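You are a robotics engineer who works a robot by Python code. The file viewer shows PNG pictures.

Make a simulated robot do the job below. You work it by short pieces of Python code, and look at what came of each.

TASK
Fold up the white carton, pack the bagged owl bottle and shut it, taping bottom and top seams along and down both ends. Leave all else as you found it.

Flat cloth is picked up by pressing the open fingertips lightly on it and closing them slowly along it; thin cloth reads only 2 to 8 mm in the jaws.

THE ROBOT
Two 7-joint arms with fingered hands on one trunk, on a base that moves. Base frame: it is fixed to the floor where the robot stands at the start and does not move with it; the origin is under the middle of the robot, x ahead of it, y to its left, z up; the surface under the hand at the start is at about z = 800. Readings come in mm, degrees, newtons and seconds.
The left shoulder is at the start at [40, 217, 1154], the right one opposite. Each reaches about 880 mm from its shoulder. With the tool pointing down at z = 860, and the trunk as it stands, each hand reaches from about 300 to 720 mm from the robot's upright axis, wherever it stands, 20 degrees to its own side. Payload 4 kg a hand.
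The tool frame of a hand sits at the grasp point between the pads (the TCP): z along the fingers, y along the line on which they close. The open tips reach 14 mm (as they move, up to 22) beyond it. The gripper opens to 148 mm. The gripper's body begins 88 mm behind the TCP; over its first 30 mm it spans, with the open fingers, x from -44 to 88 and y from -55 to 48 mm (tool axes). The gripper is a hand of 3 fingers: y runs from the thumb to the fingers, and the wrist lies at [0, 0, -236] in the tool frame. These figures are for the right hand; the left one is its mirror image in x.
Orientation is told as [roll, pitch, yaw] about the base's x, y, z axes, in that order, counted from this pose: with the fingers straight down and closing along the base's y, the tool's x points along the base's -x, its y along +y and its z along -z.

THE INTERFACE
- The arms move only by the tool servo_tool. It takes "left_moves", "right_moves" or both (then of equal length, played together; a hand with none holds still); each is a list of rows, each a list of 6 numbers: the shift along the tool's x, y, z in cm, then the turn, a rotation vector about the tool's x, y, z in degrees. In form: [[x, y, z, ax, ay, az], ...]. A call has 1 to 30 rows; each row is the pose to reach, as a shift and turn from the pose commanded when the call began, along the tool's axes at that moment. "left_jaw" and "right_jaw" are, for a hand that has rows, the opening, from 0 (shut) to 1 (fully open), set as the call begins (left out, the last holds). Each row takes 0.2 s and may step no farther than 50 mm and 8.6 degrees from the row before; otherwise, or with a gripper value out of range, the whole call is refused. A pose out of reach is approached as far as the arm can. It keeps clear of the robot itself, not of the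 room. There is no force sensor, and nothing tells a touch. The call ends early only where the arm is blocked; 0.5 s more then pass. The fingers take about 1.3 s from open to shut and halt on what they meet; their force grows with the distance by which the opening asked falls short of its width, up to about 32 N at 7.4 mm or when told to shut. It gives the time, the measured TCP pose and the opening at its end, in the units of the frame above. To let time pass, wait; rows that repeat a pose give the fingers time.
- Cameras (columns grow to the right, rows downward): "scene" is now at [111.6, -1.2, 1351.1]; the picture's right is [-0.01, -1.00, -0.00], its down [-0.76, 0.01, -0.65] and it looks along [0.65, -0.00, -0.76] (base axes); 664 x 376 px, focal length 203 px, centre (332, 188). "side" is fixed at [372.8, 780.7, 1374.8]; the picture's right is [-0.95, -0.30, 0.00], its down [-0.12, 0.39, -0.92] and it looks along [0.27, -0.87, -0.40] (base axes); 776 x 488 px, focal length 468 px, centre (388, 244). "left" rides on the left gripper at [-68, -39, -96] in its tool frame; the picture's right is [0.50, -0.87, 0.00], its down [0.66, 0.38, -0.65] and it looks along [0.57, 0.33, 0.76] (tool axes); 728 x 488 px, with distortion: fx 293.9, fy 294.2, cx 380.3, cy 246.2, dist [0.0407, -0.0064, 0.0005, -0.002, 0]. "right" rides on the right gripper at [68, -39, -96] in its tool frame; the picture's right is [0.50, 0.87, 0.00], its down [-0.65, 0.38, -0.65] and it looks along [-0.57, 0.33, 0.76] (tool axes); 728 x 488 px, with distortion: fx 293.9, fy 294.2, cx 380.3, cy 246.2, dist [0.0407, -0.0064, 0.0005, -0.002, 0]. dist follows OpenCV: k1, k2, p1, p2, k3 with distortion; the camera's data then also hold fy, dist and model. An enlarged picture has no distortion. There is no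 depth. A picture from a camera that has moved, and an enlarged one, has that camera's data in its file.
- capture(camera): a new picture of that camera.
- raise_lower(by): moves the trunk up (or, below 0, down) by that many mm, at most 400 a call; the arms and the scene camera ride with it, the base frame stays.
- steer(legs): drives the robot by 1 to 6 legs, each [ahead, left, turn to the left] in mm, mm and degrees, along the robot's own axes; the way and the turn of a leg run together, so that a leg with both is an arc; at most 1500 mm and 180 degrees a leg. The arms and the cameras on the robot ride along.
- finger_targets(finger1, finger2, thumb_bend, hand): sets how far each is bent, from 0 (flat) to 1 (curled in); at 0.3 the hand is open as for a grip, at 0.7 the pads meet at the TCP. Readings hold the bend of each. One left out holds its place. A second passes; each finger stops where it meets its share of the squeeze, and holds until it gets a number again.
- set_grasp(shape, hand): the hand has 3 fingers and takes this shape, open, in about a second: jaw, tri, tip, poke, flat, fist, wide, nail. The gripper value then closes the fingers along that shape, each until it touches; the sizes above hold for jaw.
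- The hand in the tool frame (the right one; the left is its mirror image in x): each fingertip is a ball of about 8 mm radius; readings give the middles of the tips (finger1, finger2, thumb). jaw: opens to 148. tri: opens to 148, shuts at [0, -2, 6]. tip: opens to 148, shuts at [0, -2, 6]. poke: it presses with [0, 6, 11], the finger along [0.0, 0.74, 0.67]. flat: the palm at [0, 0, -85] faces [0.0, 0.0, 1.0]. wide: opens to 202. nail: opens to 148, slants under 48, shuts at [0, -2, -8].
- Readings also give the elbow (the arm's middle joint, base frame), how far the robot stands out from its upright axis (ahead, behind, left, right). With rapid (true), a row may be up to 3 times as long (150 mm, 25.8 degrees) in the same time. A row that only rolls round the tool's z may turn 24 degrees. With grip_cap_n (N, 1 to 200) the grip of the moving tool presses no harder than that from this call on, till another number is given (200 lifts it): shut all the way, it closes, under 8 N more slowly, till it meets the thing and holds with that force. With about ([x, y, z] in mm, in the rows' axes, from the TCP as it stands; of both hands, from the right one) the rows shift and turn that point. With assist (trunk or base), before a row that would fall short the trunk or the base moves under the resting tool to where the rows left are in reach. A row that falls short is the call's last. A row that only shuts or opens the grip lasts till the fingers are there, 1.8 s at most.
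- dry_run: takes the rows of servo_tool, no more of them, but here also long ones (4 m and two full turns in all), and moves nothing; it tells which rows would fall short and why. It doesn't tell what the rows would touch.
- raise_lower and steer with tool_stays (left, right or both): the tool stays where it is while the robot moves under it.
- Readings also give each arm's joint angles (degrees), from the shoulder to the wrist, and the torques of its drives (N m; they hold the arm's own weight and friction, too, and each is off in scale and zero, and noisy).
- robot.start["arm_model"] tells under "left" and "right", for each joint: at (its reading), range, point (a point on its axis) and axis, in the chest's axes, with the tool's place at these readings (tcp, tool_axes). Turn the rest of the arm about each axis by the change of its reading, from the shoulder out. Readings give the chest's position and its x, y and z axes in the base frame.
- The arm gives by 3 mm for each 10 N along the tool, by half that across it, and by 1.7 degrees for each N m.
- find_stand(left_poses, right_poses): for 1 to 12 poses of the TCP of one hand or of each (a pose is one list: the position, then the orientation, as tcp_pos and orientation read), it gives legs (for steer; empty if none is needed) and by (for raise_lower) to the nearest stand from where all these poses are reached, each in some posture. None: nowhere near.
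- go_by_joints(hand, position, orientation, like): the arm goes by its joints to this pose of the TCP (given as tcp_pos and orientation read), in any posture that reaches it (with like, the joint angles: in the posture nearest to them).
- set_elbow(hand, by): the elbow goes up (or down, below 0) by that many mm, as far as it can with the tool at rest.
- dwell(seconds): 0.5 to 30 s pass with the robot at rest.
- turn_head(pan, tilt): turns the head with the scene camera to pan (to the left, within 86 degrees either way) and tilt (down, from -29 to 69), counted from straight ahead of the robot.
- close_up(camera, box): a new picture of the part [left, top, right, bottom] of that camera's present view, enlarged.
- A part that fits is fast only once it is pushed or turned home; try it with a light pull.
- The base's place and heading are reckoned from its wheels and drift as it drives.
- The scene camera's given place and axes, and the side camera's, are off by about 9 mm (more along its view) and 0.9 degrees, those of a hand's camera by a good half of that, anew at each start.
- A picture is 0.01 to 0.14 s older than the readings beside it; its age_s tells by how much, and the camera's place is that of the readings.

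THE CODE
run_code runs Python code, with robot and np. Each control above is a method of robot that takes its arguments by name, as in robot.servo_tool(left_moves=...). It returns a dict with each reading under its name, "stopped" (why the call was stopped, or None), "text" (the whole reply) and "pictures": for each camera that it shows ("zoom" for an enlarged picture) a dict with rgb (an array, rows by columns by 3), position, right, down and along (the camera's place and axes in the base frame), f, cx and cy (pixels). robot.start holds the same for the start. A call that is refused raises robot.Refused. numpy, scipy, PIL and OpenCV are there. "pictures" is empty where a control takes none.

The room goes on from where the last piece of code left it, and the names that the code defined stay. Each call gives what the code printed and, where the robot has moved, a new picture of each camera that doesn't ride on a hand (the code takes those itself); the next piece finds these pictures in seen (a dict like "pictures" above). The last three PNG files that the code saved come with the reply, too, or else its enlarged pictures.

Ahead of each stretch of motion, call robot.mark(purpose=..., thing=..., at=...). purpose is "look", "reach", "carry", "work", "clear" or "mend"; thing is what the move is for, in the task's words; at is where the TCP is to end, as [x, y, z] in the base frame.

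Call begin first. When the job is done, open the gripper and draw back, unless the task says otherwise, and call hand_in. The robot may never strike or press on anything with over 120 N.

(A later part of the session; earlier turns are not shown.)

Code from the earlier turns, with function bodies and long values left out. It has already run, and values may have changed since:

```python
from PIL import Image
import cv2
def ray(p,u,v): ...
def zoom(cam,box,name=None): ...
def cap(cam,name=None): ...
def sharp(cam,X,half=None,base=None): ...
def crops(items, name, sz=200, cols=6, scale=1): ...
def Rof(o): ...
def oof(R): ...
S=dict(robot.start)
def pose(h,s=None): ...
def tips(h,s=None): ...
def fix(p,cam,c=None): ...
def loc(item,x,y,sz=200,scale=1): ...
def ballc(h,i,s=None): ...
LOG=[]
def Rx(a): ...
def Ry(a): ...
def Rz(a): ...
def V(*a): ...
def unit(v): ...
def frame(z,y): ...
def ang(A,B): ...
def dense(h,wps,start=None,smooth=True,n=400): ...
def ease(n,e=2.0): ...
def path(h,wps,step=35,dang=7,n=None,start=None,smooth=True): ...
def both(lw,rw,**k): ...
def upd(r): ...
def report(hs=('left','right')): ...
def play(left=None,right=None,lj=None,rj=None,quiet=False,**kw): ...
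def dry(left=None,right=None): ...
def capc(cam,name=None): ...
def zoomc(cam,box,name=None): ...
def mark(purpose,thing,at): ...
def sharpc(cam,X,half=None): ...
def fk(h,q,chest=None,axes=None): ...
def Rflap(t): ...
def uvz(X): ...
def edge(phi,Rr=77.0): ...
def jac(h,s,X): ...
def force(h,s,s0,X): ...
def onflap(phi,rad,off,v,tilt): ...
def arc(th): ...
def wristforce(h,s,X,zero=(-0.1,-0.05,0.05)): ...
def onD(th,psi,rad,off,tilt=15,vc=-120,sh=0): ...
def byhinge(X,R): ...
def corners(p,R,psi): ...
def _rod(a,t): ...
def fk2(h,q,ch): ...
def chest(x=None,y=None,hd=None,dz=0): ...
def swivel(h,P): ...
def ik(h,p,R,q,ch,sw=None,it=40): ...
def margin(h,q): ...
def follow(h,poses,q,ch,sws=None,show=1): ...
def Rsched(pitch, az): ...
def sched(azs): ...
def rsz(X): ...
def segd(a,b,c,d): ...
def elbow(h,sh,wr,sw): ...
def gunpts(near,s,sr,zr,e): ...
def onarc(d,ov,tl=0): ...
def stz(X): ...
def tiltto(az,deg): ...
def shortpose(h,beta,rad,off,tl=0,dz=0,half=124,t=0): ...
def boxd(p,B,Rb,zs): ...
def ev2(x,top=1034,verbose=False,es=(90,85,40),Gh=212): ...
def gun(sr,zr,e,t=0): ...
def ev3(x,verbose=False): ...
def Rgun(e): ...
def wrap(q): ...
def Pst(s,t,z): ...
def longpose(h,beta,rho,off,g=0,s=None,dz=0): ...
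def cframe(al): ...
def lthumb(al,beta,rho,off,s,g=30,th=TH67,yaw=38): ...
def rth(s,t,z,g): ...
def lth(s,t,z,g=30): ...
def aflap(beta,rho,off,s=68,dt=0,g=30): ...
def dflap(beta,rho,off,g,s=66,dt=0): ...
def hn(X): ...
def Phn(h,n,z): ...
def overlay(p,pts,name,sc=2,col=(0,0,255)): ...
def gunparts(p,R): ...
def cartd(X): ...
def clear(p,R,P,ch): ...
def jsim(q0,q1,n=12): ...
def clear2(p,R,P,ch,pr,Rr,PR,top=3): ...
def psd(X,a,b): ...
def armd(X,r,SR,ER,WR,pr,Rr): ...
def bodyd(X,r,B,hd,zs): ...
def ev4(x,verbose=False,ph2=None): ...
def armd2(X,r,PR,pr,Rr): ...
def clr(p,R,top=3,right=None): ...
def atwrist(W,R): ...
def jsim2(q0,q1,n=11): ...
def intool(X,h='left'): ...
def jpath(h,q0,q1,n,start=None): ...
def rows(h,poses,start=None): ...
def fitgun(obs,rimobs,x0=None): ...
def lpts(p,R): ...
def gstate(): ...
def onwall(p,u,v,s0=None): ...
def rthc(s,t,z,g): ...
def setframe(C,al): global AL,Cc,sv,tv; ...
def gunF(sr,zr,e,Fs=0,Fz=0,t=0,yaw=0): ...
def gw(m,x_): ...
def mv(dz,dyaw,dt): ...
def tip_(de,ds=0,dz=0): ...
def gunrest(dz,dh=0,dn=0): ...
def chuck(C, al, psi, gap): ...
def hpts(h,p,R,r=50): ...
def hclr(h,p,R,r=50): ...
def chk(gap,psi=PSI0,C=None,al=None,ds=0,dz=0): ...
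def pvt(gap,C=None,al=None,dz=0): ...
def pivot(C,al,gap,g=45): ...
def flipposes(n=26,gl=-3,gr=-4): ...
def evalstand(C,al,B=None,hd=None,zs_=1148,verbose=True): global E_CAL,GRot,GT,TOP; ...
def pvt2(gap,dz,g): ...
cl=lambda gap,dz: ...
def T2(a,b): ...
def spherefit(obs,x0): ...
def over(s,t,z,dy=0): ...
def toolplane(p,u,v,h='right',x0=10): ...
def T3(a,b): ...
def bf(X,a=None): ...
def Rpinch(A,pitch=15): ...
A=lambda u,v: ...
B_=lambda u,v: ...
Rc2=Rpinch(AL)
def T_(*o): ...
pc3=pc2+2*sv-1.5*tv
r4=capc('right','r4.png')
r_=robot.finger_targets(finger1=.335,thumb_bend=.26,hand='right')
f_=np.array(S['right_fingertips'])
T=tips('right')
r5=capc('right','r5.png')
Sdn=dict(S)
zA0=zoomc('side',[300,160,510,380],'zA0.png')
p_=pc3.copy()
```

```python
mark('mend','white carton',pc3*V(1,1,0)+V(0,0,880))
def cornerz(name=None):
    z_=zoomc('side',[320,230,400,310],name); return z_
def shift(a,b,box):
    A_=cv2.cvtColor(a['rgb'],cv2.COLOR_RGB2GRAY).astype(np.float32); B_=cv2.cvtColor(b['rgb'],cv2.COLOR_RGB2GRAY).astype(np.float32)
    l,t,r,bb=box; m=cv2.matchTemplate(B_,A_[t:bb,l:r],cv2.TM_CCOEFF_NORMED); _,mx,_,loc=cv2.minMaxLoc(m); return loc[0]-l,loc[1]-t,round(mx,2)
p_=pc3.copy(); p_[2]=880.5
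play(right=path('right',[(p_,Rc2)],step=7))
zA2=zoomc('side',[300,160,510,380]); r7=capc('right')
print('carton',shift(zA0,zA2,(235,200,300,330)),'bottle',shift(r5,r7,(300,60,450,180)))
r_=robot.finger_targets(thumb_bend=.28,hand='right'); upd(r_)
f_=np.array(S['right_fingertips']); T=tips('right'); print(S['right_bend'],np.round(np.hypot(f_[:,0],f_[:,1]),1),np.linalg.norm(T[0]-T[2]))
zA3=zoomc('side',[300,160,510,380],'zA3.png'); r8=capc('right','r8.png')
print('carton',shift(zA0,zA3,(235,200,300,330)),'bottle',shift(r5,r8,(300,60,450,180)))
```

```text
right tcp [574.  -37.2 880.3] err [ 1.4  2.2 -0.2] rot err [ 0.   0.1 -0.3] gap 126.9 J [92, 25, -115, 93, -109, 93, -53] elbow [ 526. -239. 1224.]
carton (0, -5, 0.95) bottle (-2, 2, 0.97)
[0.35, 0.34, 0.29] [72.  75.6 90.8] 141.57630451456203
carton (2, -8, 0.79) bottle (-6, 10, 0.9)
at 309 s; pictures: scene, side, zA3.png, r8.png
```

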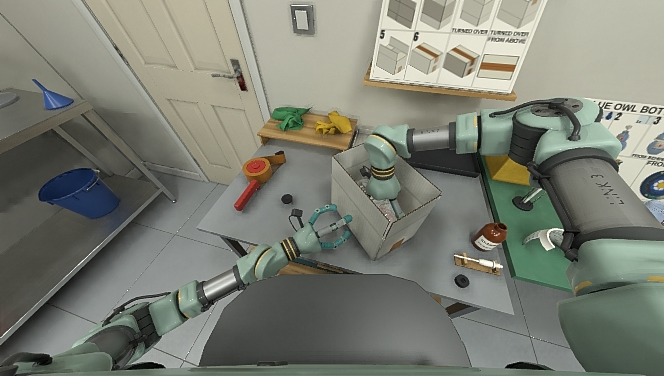

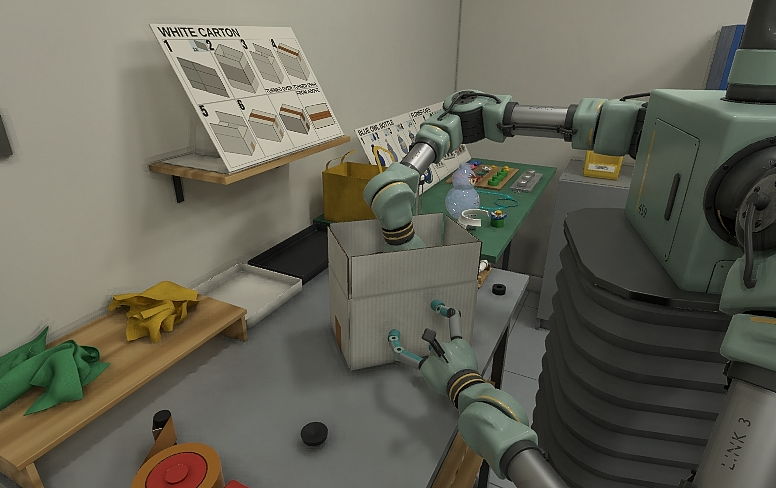

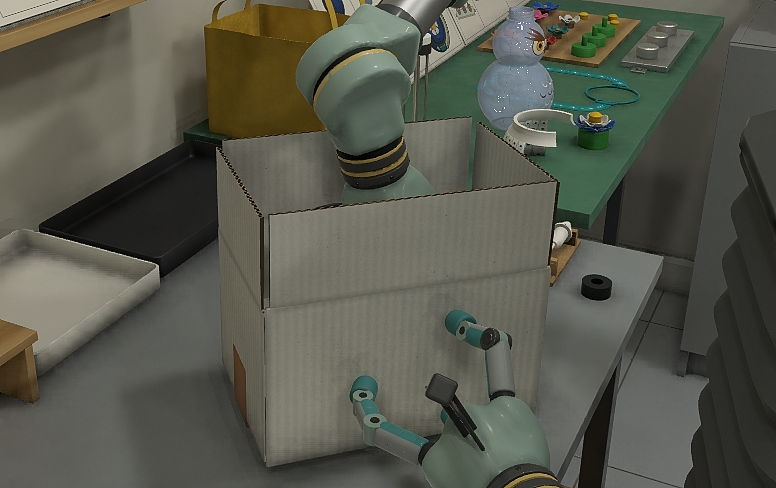

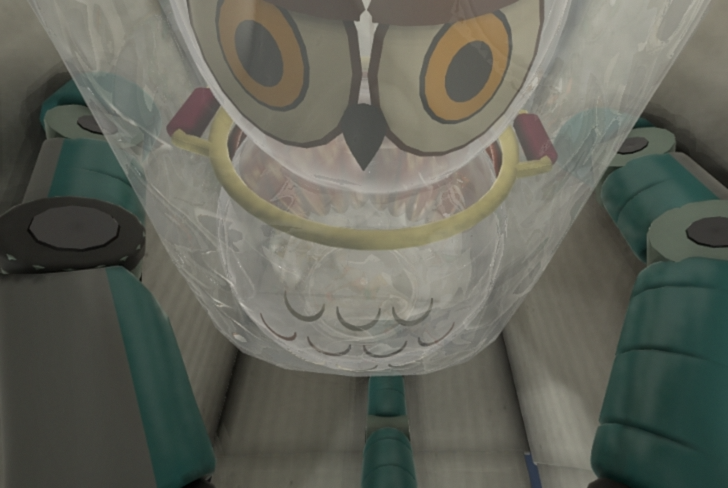

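```python
zR1=zoomc('right',[0,50,240,290],'zR1.png'); zR2=zoomc('right',[488,50,728,290],'zR2.png')
def big(p,box,sc=4): return np.array(Image.fromarray(p['rgb']).crop(box).resize(((box[2]-box[0])*sc,(box[3]-box[1])*sc),Image.LANCZOS))
im=np.concatenate([np.concatenate([big(p,(0,60,200,290),2) for p in (r4,r5,r8)],1),np.concatenate([big(p,(528,60,728,290),2) for p in (r4,r5,r8)],1)],0)
Image.fromarray(np.clip(im*1.5,0,255).astype(np.uint8)).save('cmp.png')
for L_ in LOG[-8:]: print(L_['right_bend'],L_['right_fingertips'],L_['right_finger_gap'])
```

```text
[0.35, 0.34, 0.32] [[63.0, 38.8, 5.0], [-63.6, 36.9, 5.4], [0.2, -85.2, 3.3]] 122.4
[0.35, 0.34, 0.32] [[61.6, 37.5, 4.4], [-63.6, 36.9, 5.4], [0.2, -85.2, 3.3]] 122.5
[0.35, 0.34, 0.32] [[61.6, 37.5, 4.4], [-63.6, 36.9, 5.4], [0.2, -85.2, 3.3]] 122.5
[0.35, 0.34, 0.32] [[61.6, 37.5, 4.4], [-65.0, 36.9, 4.6], [0.2, -85.2, 3.3]] 122.5
[0.34, 0.34, 0.31] [[64.9, 38.0, 6.4], [-63.6, 37.4, 6.6], [-0.3, -88.3, 2.7]] 127.0
[0.35, 0.34, 0.31] [[63.6, 37.2, 5.3], [-63.6, 37.4, 6.6], [-0.3, -88.3, 2.7]] 126.9
[0.35, 0.34, 0.31] [[63.6, 37.2, 5.3], [-63.6, 37.4, 6.6], [-0.3, -88.3, 2.7]] 126.9
[0.35, 0.34, 0.29] [[61.9, 36.7, 6.0], [-65.5, 37.7, 4.7], [0.5, -90.8, 1.8]] 126.3
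at 309 s; pictures: zR1.png, zR2.png, cmp.png
```

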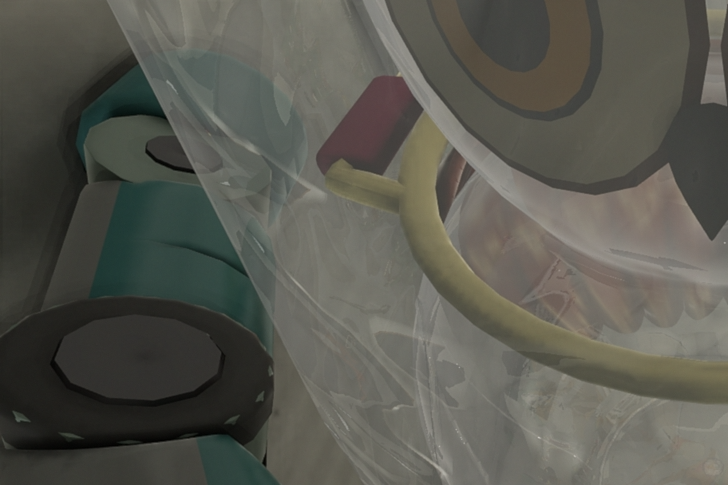

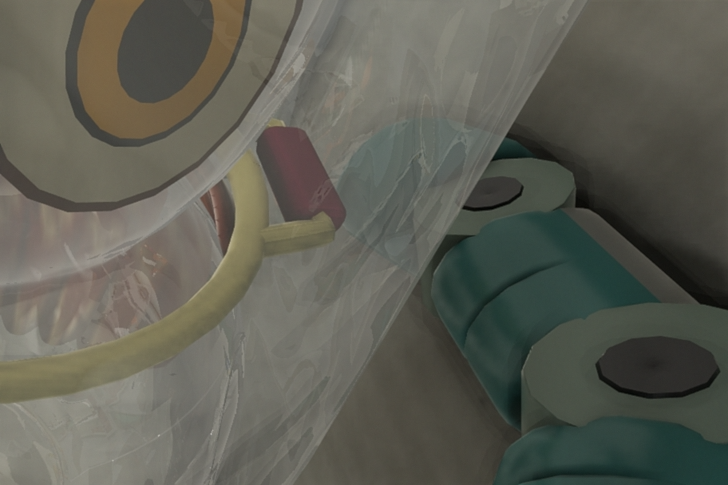

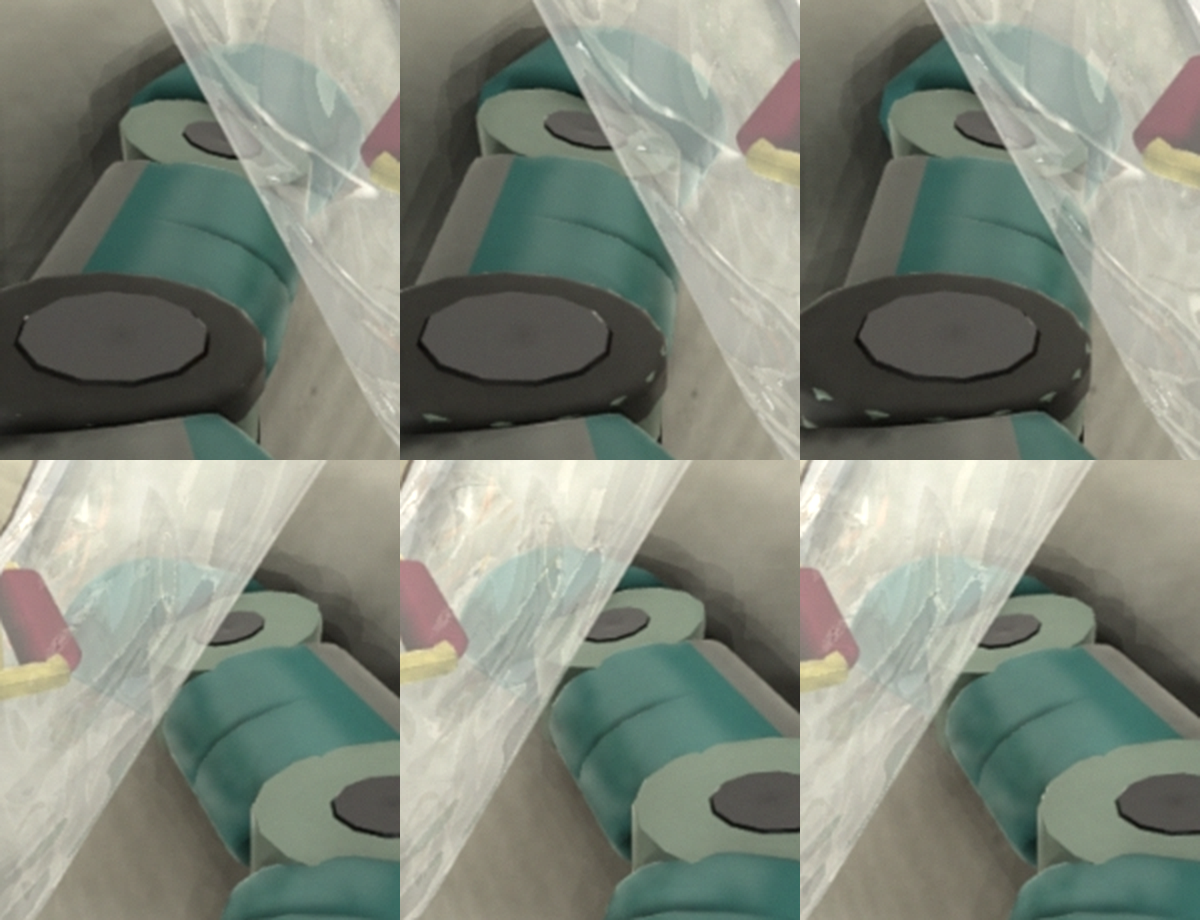

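```python
def tp2(p,u,v,P,R,n=V(1,0,0),x0=10.5):
    o,d=ray(p,u,v); o=R.T@(o-P); d=R.T@d; return o+d*(x0-o@n)/(d@n)
cands=[k for k,v in globals().items() if isinstance(v,dict) and v.get('cam')=='right' and 'dist' in v and v.get('dist') is not None]
print(cands)
ims=[]
for k in cands[:12]:
    a=np.array(Image.fromarray(globals()[k]['rgb']).resize((364,244))); a=a.copy(); cv2.putText(a,k,(150,230),0,0.8,(255,0,0),2); ims.append(a)
while len(ims)%4: ims.append(ims[0]*0)
Image.fromarray(np.concatenate([np.concatenate(ims[i:i+4],1) for i in range(0,len(ims),4)],0)).save('cmp.png')
```

```text
['prc', 'pr1', 'pr2', 'prr', 'pr3', 'pr4', 'rr', 'r1', 'r0', 'r1_', 'r2_', 'r0_', 'r2', 'r3', 'r4', 'r5', 'r6', 'r7', 'r8']
at 309 s; pictures: cmp.png
```

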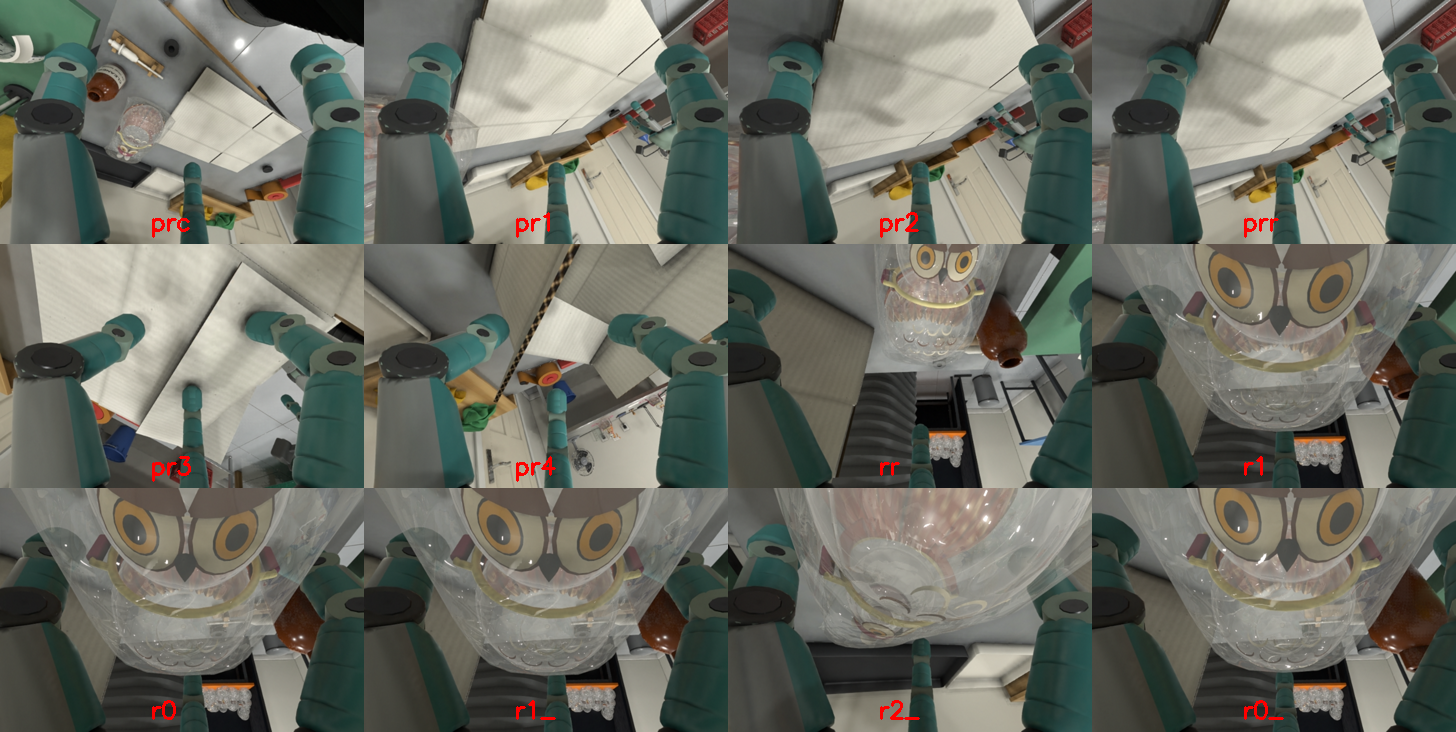

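```python
r_=robot.finger_targets(finger1=.31,thumb_bend=.302,hand='right'); upd(r_)
f_=np.array(S['right_fingertips']); T=tips('right'); print(S['right_bend'],np.round(np.hypot(f_[:,0],f_[:,1]),1),f_[:,2],np.linalg.norm(T[0]-T[2]))
zA3=zoomc('side',[300,160,510,380],'zA3.png'); r9=capc('right','r9.png')
print('carton',shift(zA0,zA3,(235,200,300,330)),'bottle',shift(r5,r9,(300,60,450,180)))
```

```text
[0.32, 0.34, 0.31] [77.5 75.  89.1] [7.1 5.7 0.9] 142.96083379723274
carton (-4, -5, 0.86) bottle (0, -17, 0.9)
at 310 s; pictures: scene, side, zA3.png, r9.png
```

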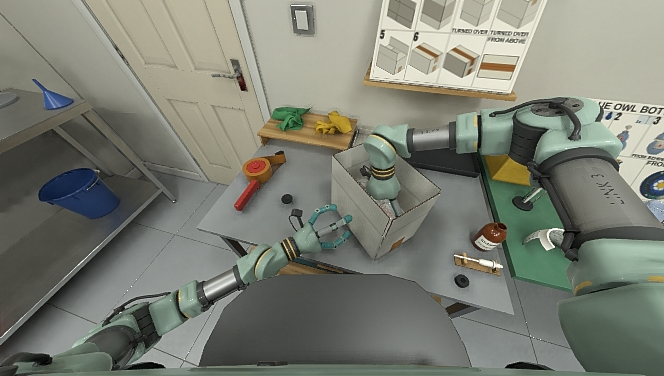

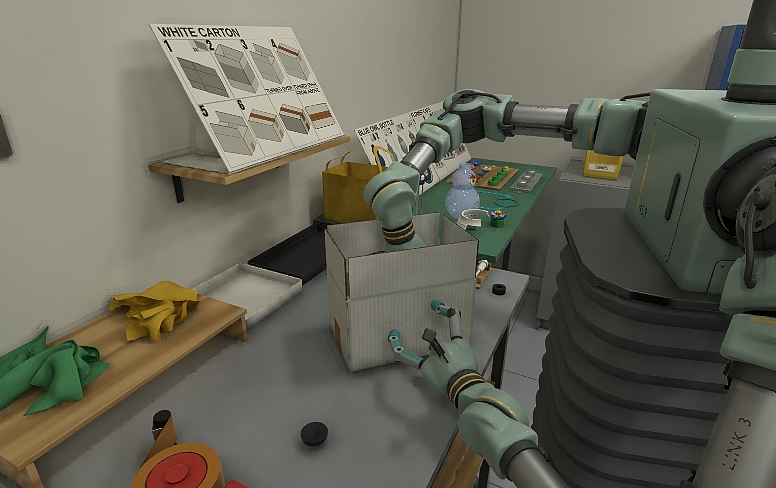

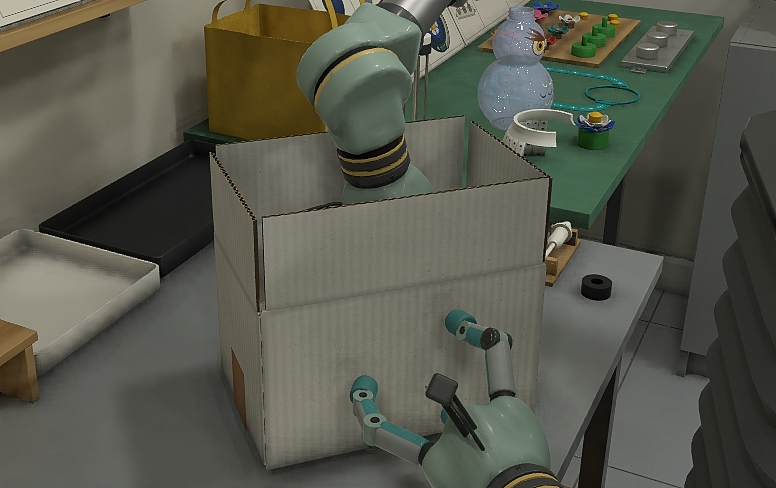

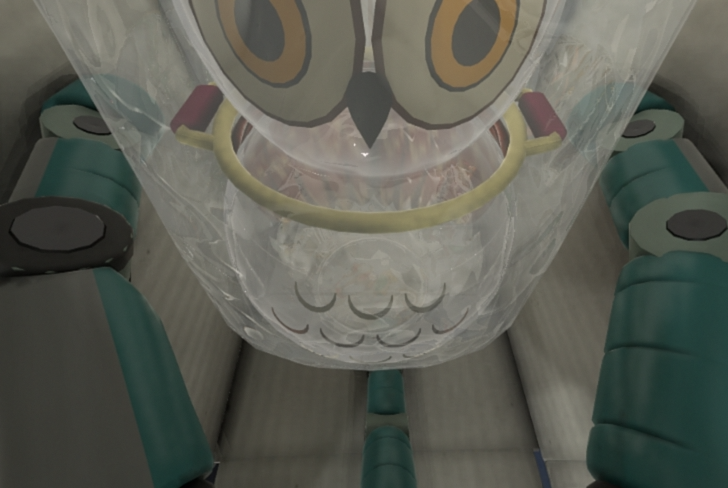

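```python
r_=robot.finger_targets(finger1=.342,thumb_bend=.312,hand='right'); upd(r_)
f_=np.array(S['right_fingertips']); T=tips('right'); print(S['right_bend'],np.round(np.hypot(f_[:,0],f_[:,1]),1),f_[:,2],np.linalg.norm(T[0]-T[2]))
zA3=zoomc('side',[300,160,510,380],'zA3.png'); r10=capc('right','r10.png')
print('carton',shift(zA0,zA3,(235,200,300,330)),shift(zA0,zA3,(510,160,570,290)),'bottle',shift(r9,r10,(300,60,450,180)))
```

```text
[0.32, 0.35, 0.32] [77.1 74.  82. ] [5.1 5.7 5.7] 138.418965463552
carton (-2, -3, 0.89) (0, 0, 0.68) bottle (17, 26, 0.81)
at 311 s; pictures: scene, side, zA3.png, r10.png
```

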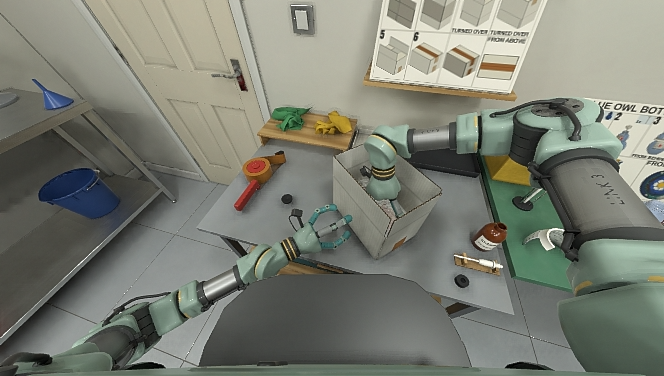

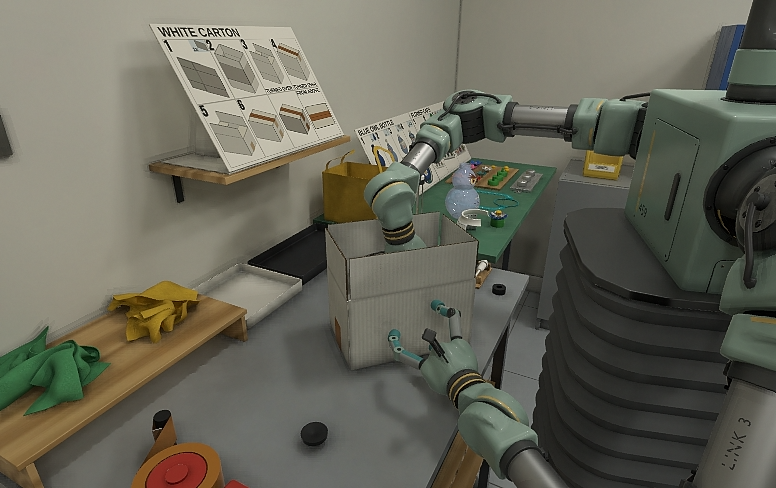

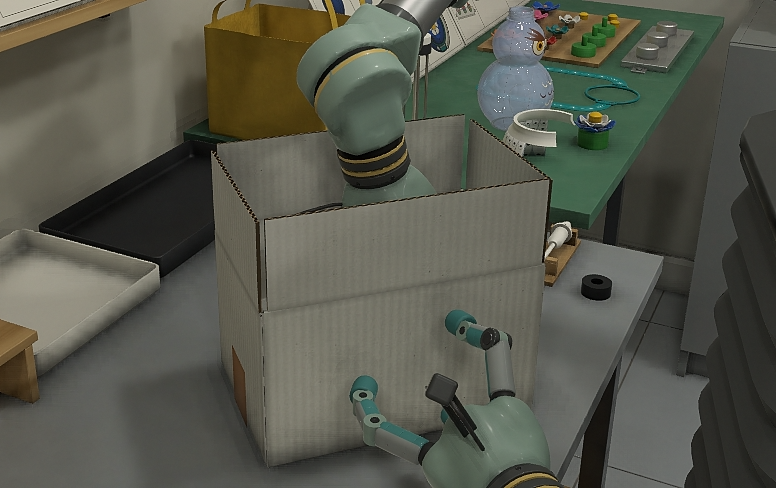

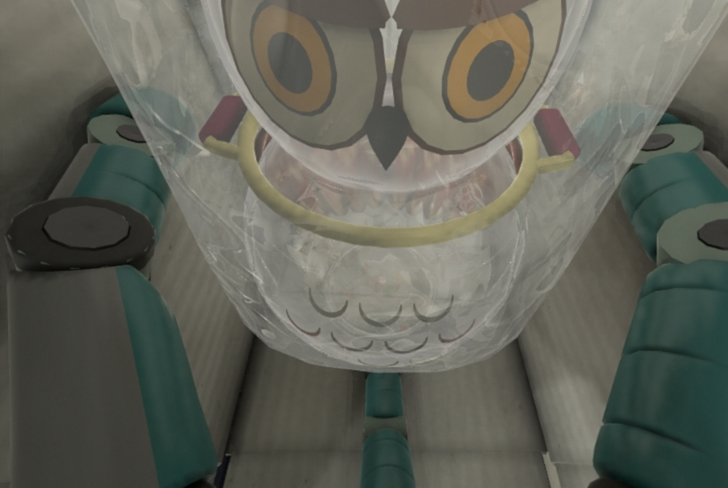

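```python
r_=robot.finger_targets(finger1=.305,hand='right'); upd(r_)
f_=np.array(S['right_fingertips']); T=tips('right'); print(S['right_bend'],np.round(np.hypot(f_[:,0],f_[:,1]),1),f_[:,2],np.linalg.norm(T[0]-T[2]))
zA3=zoomc('side',[300,160,510,380],'zA3.png'); r11=capc('right','r11.png')
print('carton',shift(zA0,zA3,(235,200,300,330)),shift(zA0,zA3,(510,160,570,290)),'bottle',shift(r10,r11,(300,60,450,180)))
print(r_['text'][:1500])
```

```text
[0.28, 0.34, 0.31] [85.1 75.1 78.1] [4.2 6.2 8.1] 142.8773250029549
carton (-2, -4, 0.95) (0, 0, 0.67) bottle (21, -11, 0.91)
t: 312.2
left_tcp_pos: [527.6, 86.2, 892.2]
left_orientation: [-89.9, -29.7, 38.0]
left_finger_gap: 83.8
left_shape: jaw
left_bend: [0.47, 0.47, 0.47]
left_fingertips: [[-43.3, 25.5, 6.8], [42.5, 25.0, 6.8], [-0.6, -50.2, 5.6]]
left_joint angles: [16.7, 35.2, -59.4, 109.8, -139.5, -3.1, -37.0]
left_joint torques: [8.05, 4.23, 4.09, 4.94, -0.05, -0.79, -0.02]
left_elbow: [197.0, 477.9, 932.1]
right_tcp_pos: [574.0, -39.4, 880.9]
right_orientation: [7.5, -13.0, -173.4]
right_finger_gap: 127.0
right_shape: fingers
right_bend: [0.28, 0.34, 0.31]
right_fingertips: [[72.7, 44.3, 4.2], [-65.4, 36.9, 6.2], [-0.9, -78.1, 8.1]]
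right_joint angles: [91.5, 25.1, -114.7, 93.5, -108.7, 92.9, -53.2]
right_joint torques: [18.66, 0.25, 6.03, -0.43, 0.08, 0.16, 0.07]
right_elbow: [524.2, -238.2, 1221.7]
trunk travel left (down, up): [-399.0, 106.0]
robot x, y, heading: [103.2, 61.5, 7.0]
stands out: [575.0, 276.0, 482.0, 422.0]
chest position: [107.5, 60.3, 1226.3]
chest axes: [[0.993, 0.1176, -0.004], [-0.1176, 0.9931, -0.0002], [0.004, 0.0007, 1.0]]
head pan, tilt: [-0.4, 49.4]
at 312 s; pictures: scene, side, zA3.png, r11.png
```

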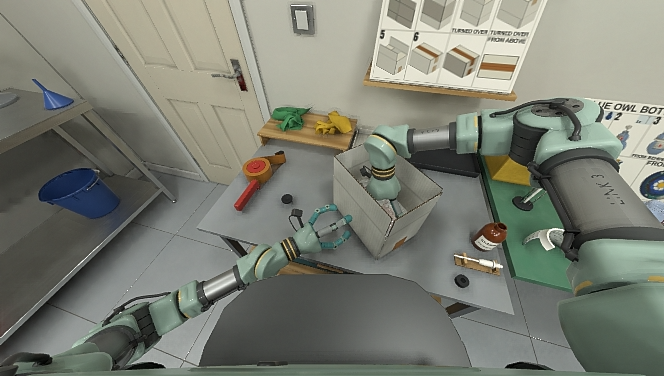

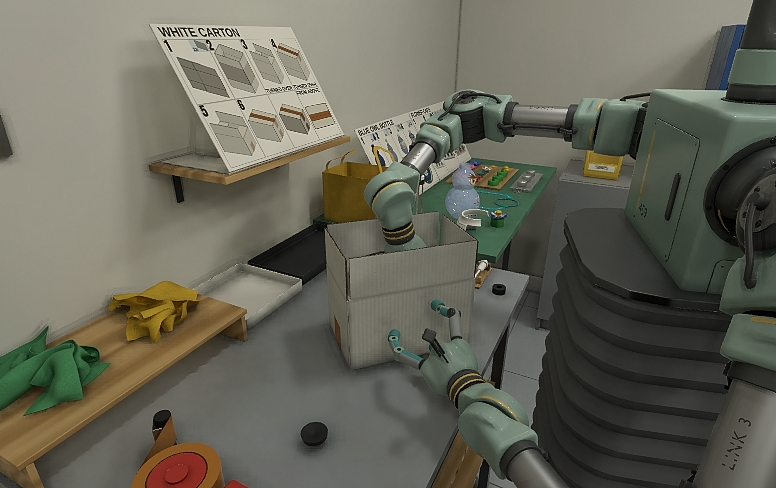

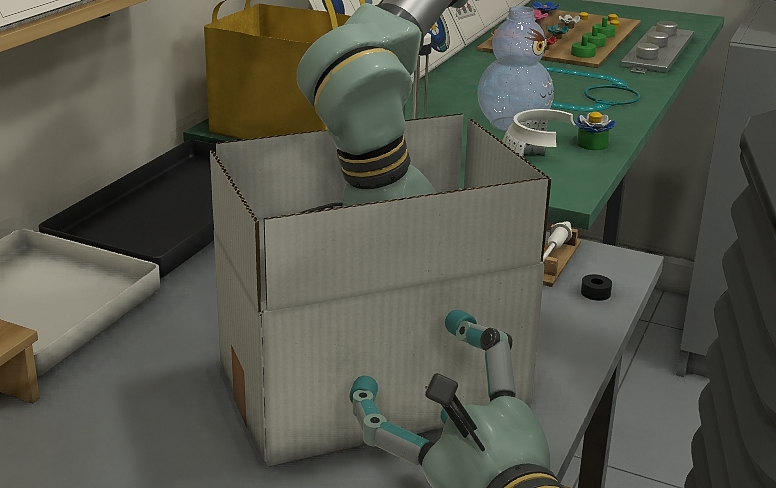

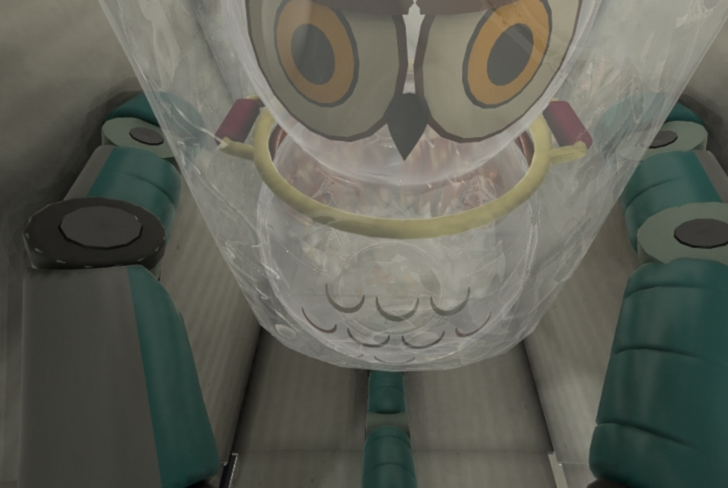

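```python
r_=robot.finger_targets(finger1=.30,hand='right'); upd(r_)
f_=np.array(S['right_fingertips']); T=tips('right'); print(S['right_bend'],np.round(np.hypot(f_[:,0],f_[:,1]),1),f_[:,2],np.linalg.norm(T[0]-T[2]))
zA4=zoomc('side',[300,160,510,380],'zA4.png'); r12=capc('right','r12.png')
print('carton',shift(zA3,zA4,(235,200,300,330)),shift(zA3,zA4,(510,160,570,290)),'bottle',shift(r11,r12,(300,60,450,180)))
```

```text
[0.31, 0.34, 0.31] [79.5 75.1 83.2] [6.9 6.2 4.4] 140.45543777298187
carton (-3, 2, 0.93) (0, 0, 0.84) bottle (-18, -12, 0.91)
at 313 s; pictures: scene, side, zA4.png, r12.png
```

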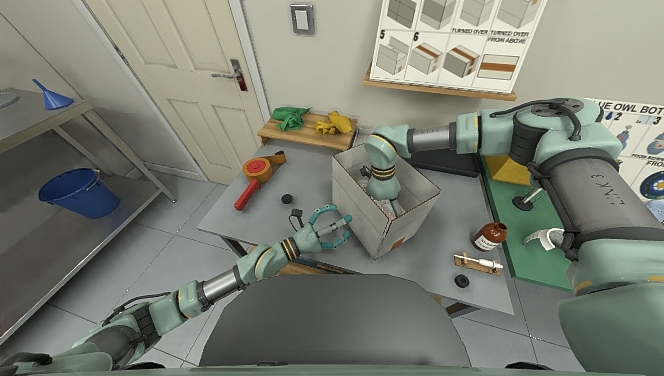

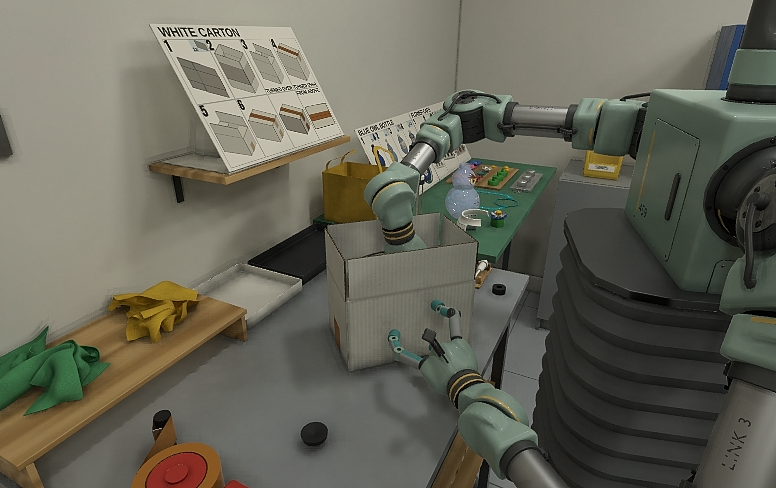

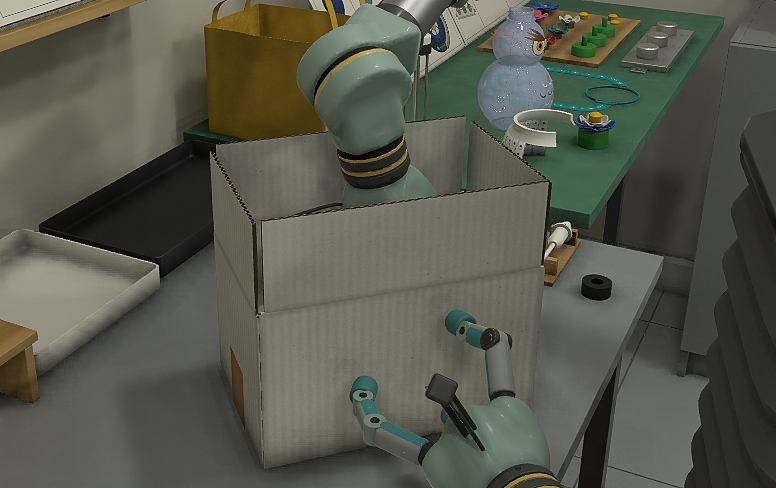

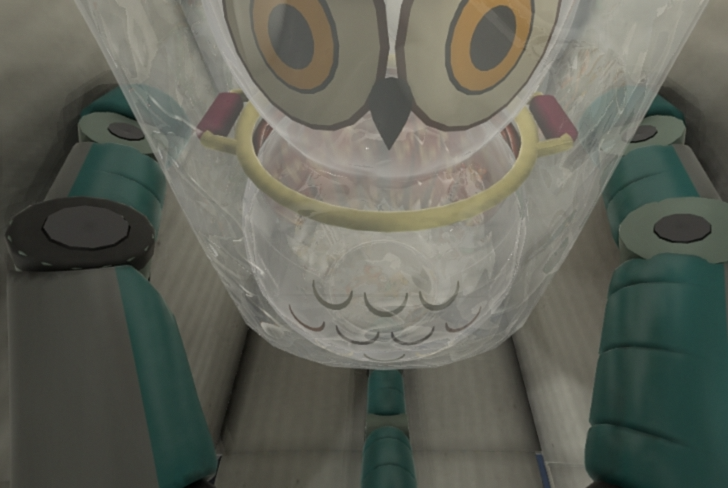

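```python
mark('clear','bagged owl bottle',pc3+V(0,0,40))
Sdn=dict(S)
p_=pc3.copy(); p_[2]=897
play(right=path('right',[(p_,Rc2)],step=5))
print(force('right',S,Sdn,pose('right')[0]),S['right_bend'],[np.round(stz(t_)) for t_ in tips('right')])
zA5=zoomc('side',[300,160,510,380],'zA5.png'); r13=capc('right','r13.png')
print('carton',shift(zA4,zA5,(235,200,300,330)),shift(zA4,zA5,(510,160,570,290)),'bottle',shift(r12,r13,(300,60,450,180)))
```

```text
right tcp [574.7 -39.3 896.4] err [ 2.1  0.1 -0.6] rot err [ 0.1  0.1 -0.3] gap 126.5 J [93, 26, -114, 94, -108, 94, -54] elbow [ 522. -243. 1239.]
(array([-0.3,  0.2, -1.9]), [0.12, -0.26, -0.17, -0.06, 0.0, 0.01, 0.01]) [0.3, 0.34, 0.31] [array([  1., -77., 879.]), array([-112.,   -6.,  910.]), array([  1.,  63., 881.])]
carton (-1, -1, 0.83) (-1, 0, 0.84) bottle (1, 19, 0.82)
at 315 s; pictures: scene, side, zA5.png, r13.png
```

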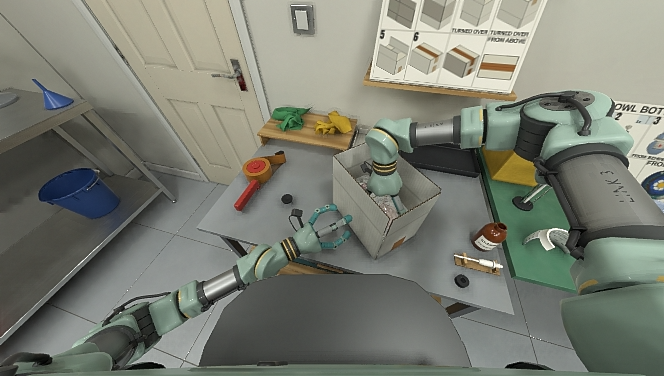

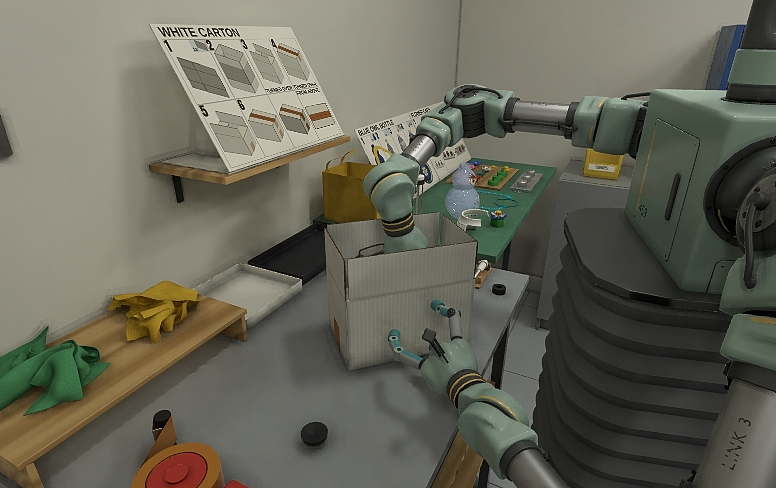

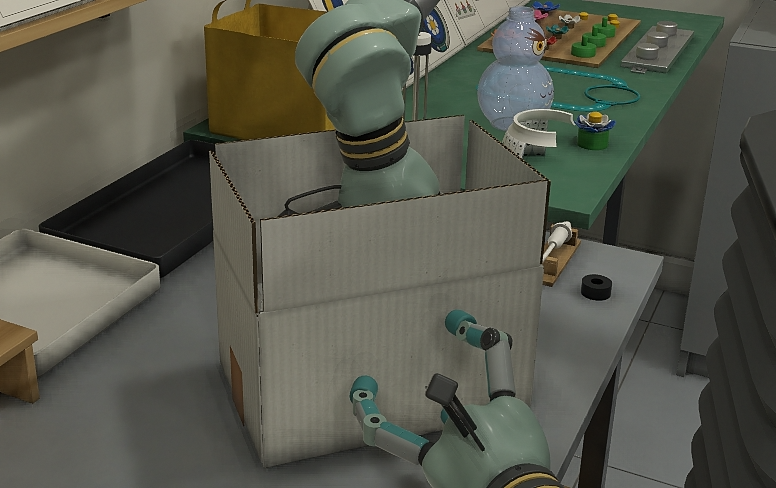

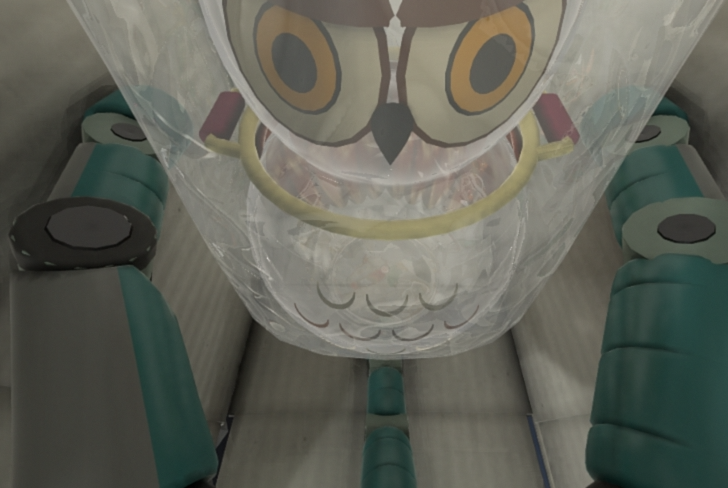

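```python
mark('mend','bagged owl bottle',pc3*V(1,1,0)+V(0,0,892))
p_=pc3.copy(); p_[2]=892.5
play(right=path('right',[(p_,Rc2)],step=5))
def fstate():
    f_=np.array(S['right_fingertips']); T=tips('right'); print(S['right_bend'],np.round(np.hypot(f_[:,0],f_[:,1]),1),f_[:,2],np.linalg.norm(T[0]-T[2]))
r_=robot.finger_targets(finger1=.285,hand='right'); upd(r_); fstate()
r14=capc('right','r14.png'); print('bottle',shift(r13,r14,(300,60,450,180)))
```

```text
right tcp [574.6 -38.9 891.7] err [ 2.   0.5 -0.8] rot err [ 0.1 -0.  -0.3] gap 126.6 J [93, 25, -115, 94, -108, 94, -54] elbow [ 519. -241. 1235.]
[0.32, 0.34, 0.29] [78.  75.1 86.3] [9.5 6.2 3.8] 142.50087719028252
bottle (5, 16, 0.77)
at 317 s; pictures: scene, side, r14.png
```

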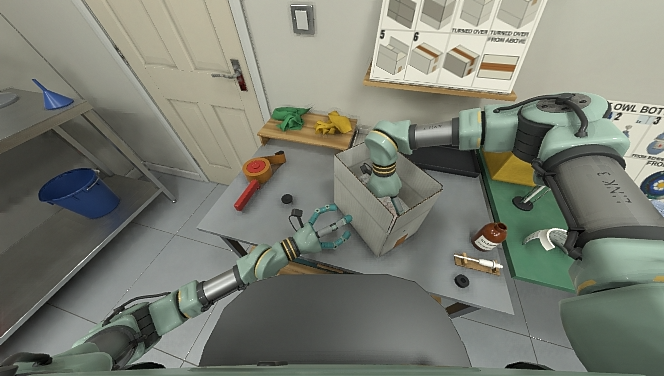

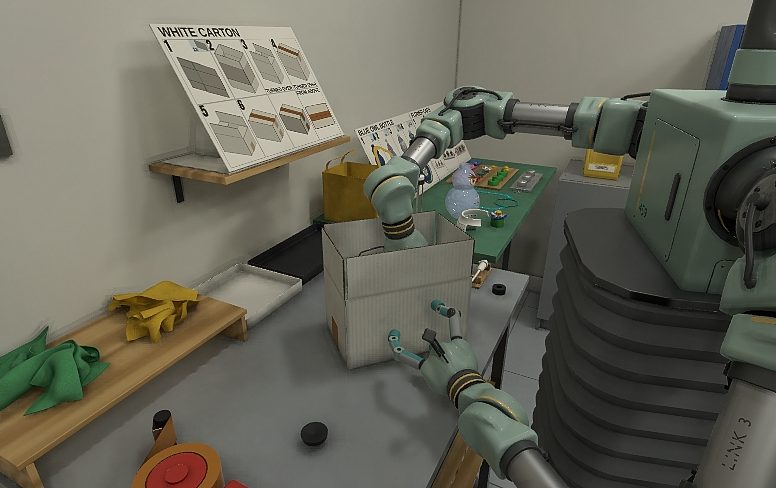

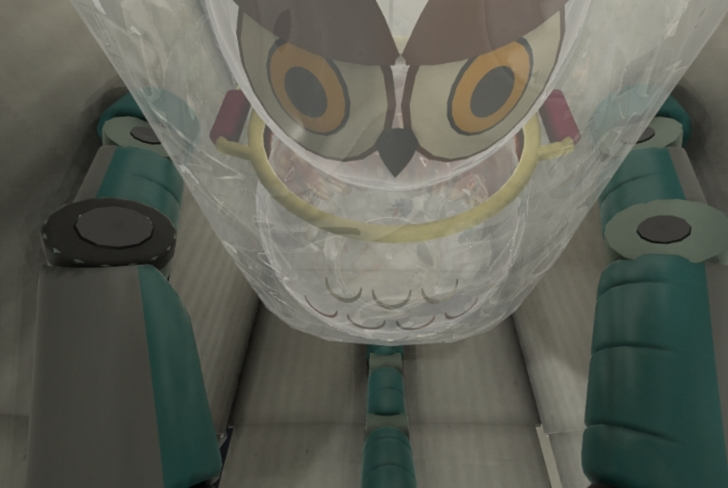

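```python
r_=robot.set_grasp(shape='jaw',hand='right'); upd(r_); fstate()
r15=capc('right','r15.png'); zA6=zoomc('side',[300,160,510,380],'zA6.png')
print('carton',shift(zA4,zA6,(235,200,300,330)),shift(zA4,zA6,(510,160,570,290)))
```

```text
[0.3, 0.31, 0.3] [83.  80.7 82.2] [4.6 6.9 6.4] 142.48456056710145
carton (4, -2, 0.89) (1, 0, 0.79)
at 319 s; pictures: scene, side, r15.png, zA6.png
```

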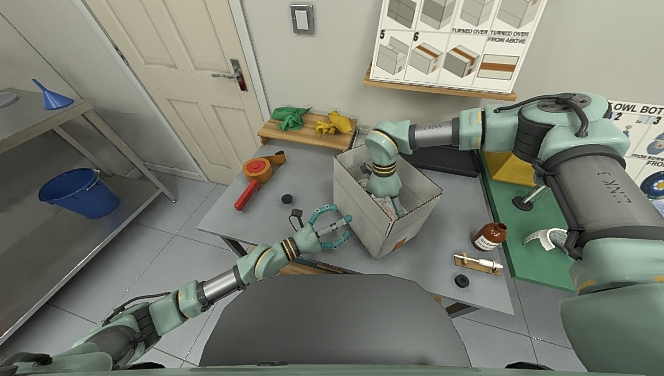

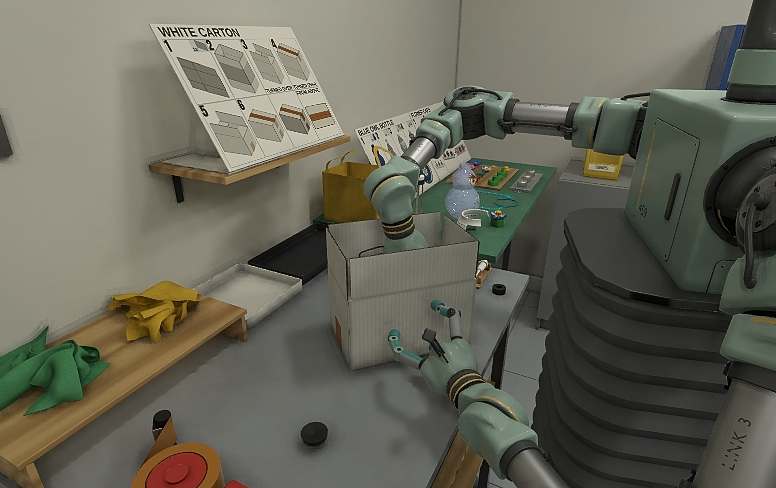

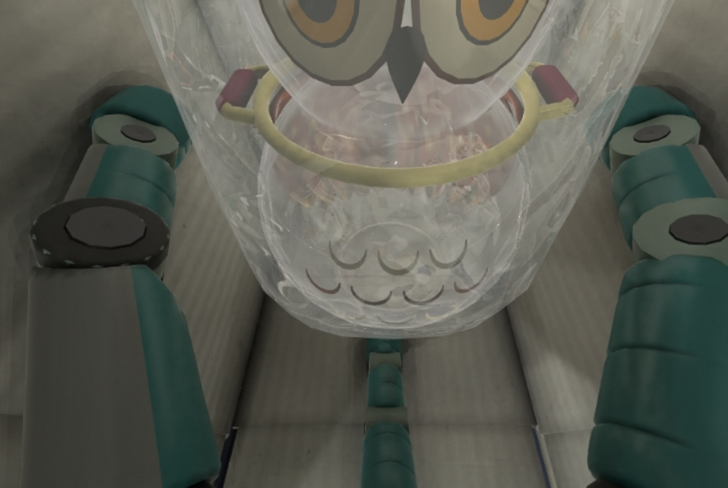

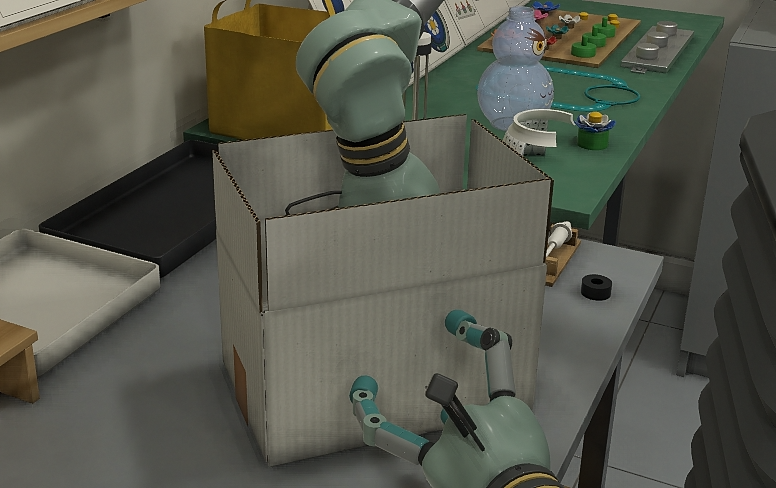

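```python
mark('clear','bagged owl bottle',pc3+V(0,0,40))
Sdn=dict(S)
p_=pc3.copy(); p_[2]=915
play(right=path('right',[(p_,Rc2)],step=6),rj=.978)
print(force('right',S,Sdn,pose('right')[0])); fstate()
zA7=zoomc('side',[300,160,510,380],'zA7.png'); r16=capc('right','r16.png')
print('carton',shift(zA6,zA7,(235,200,300,330)),shift(zA6,zA7,(510,160,570,290)))
```

```text
right tcp [574.6 -38.5 913.9] err [ 2.   0.9 -1.1] rot err [ 0.1 -0.  -0.3] gap 143.1 J [95, 26, -114, 96, -107, 96, -54] elbow [ 518. -245. 1248.]
(array([-1. , -0.4,  1.2]), [0.08, 0.04, -0.02, 0.2, -0.02, -0.02, 0.11])
[0.31, 0.31, 0.32] [79.5 79.1 79.6] [6.3 5.9 5.9] 137.75416509129582
carton (0, 0, 0.85) (0, 0, 0.98)
at 321 s; pictures: scene, side, zA7.png, r16.png
```

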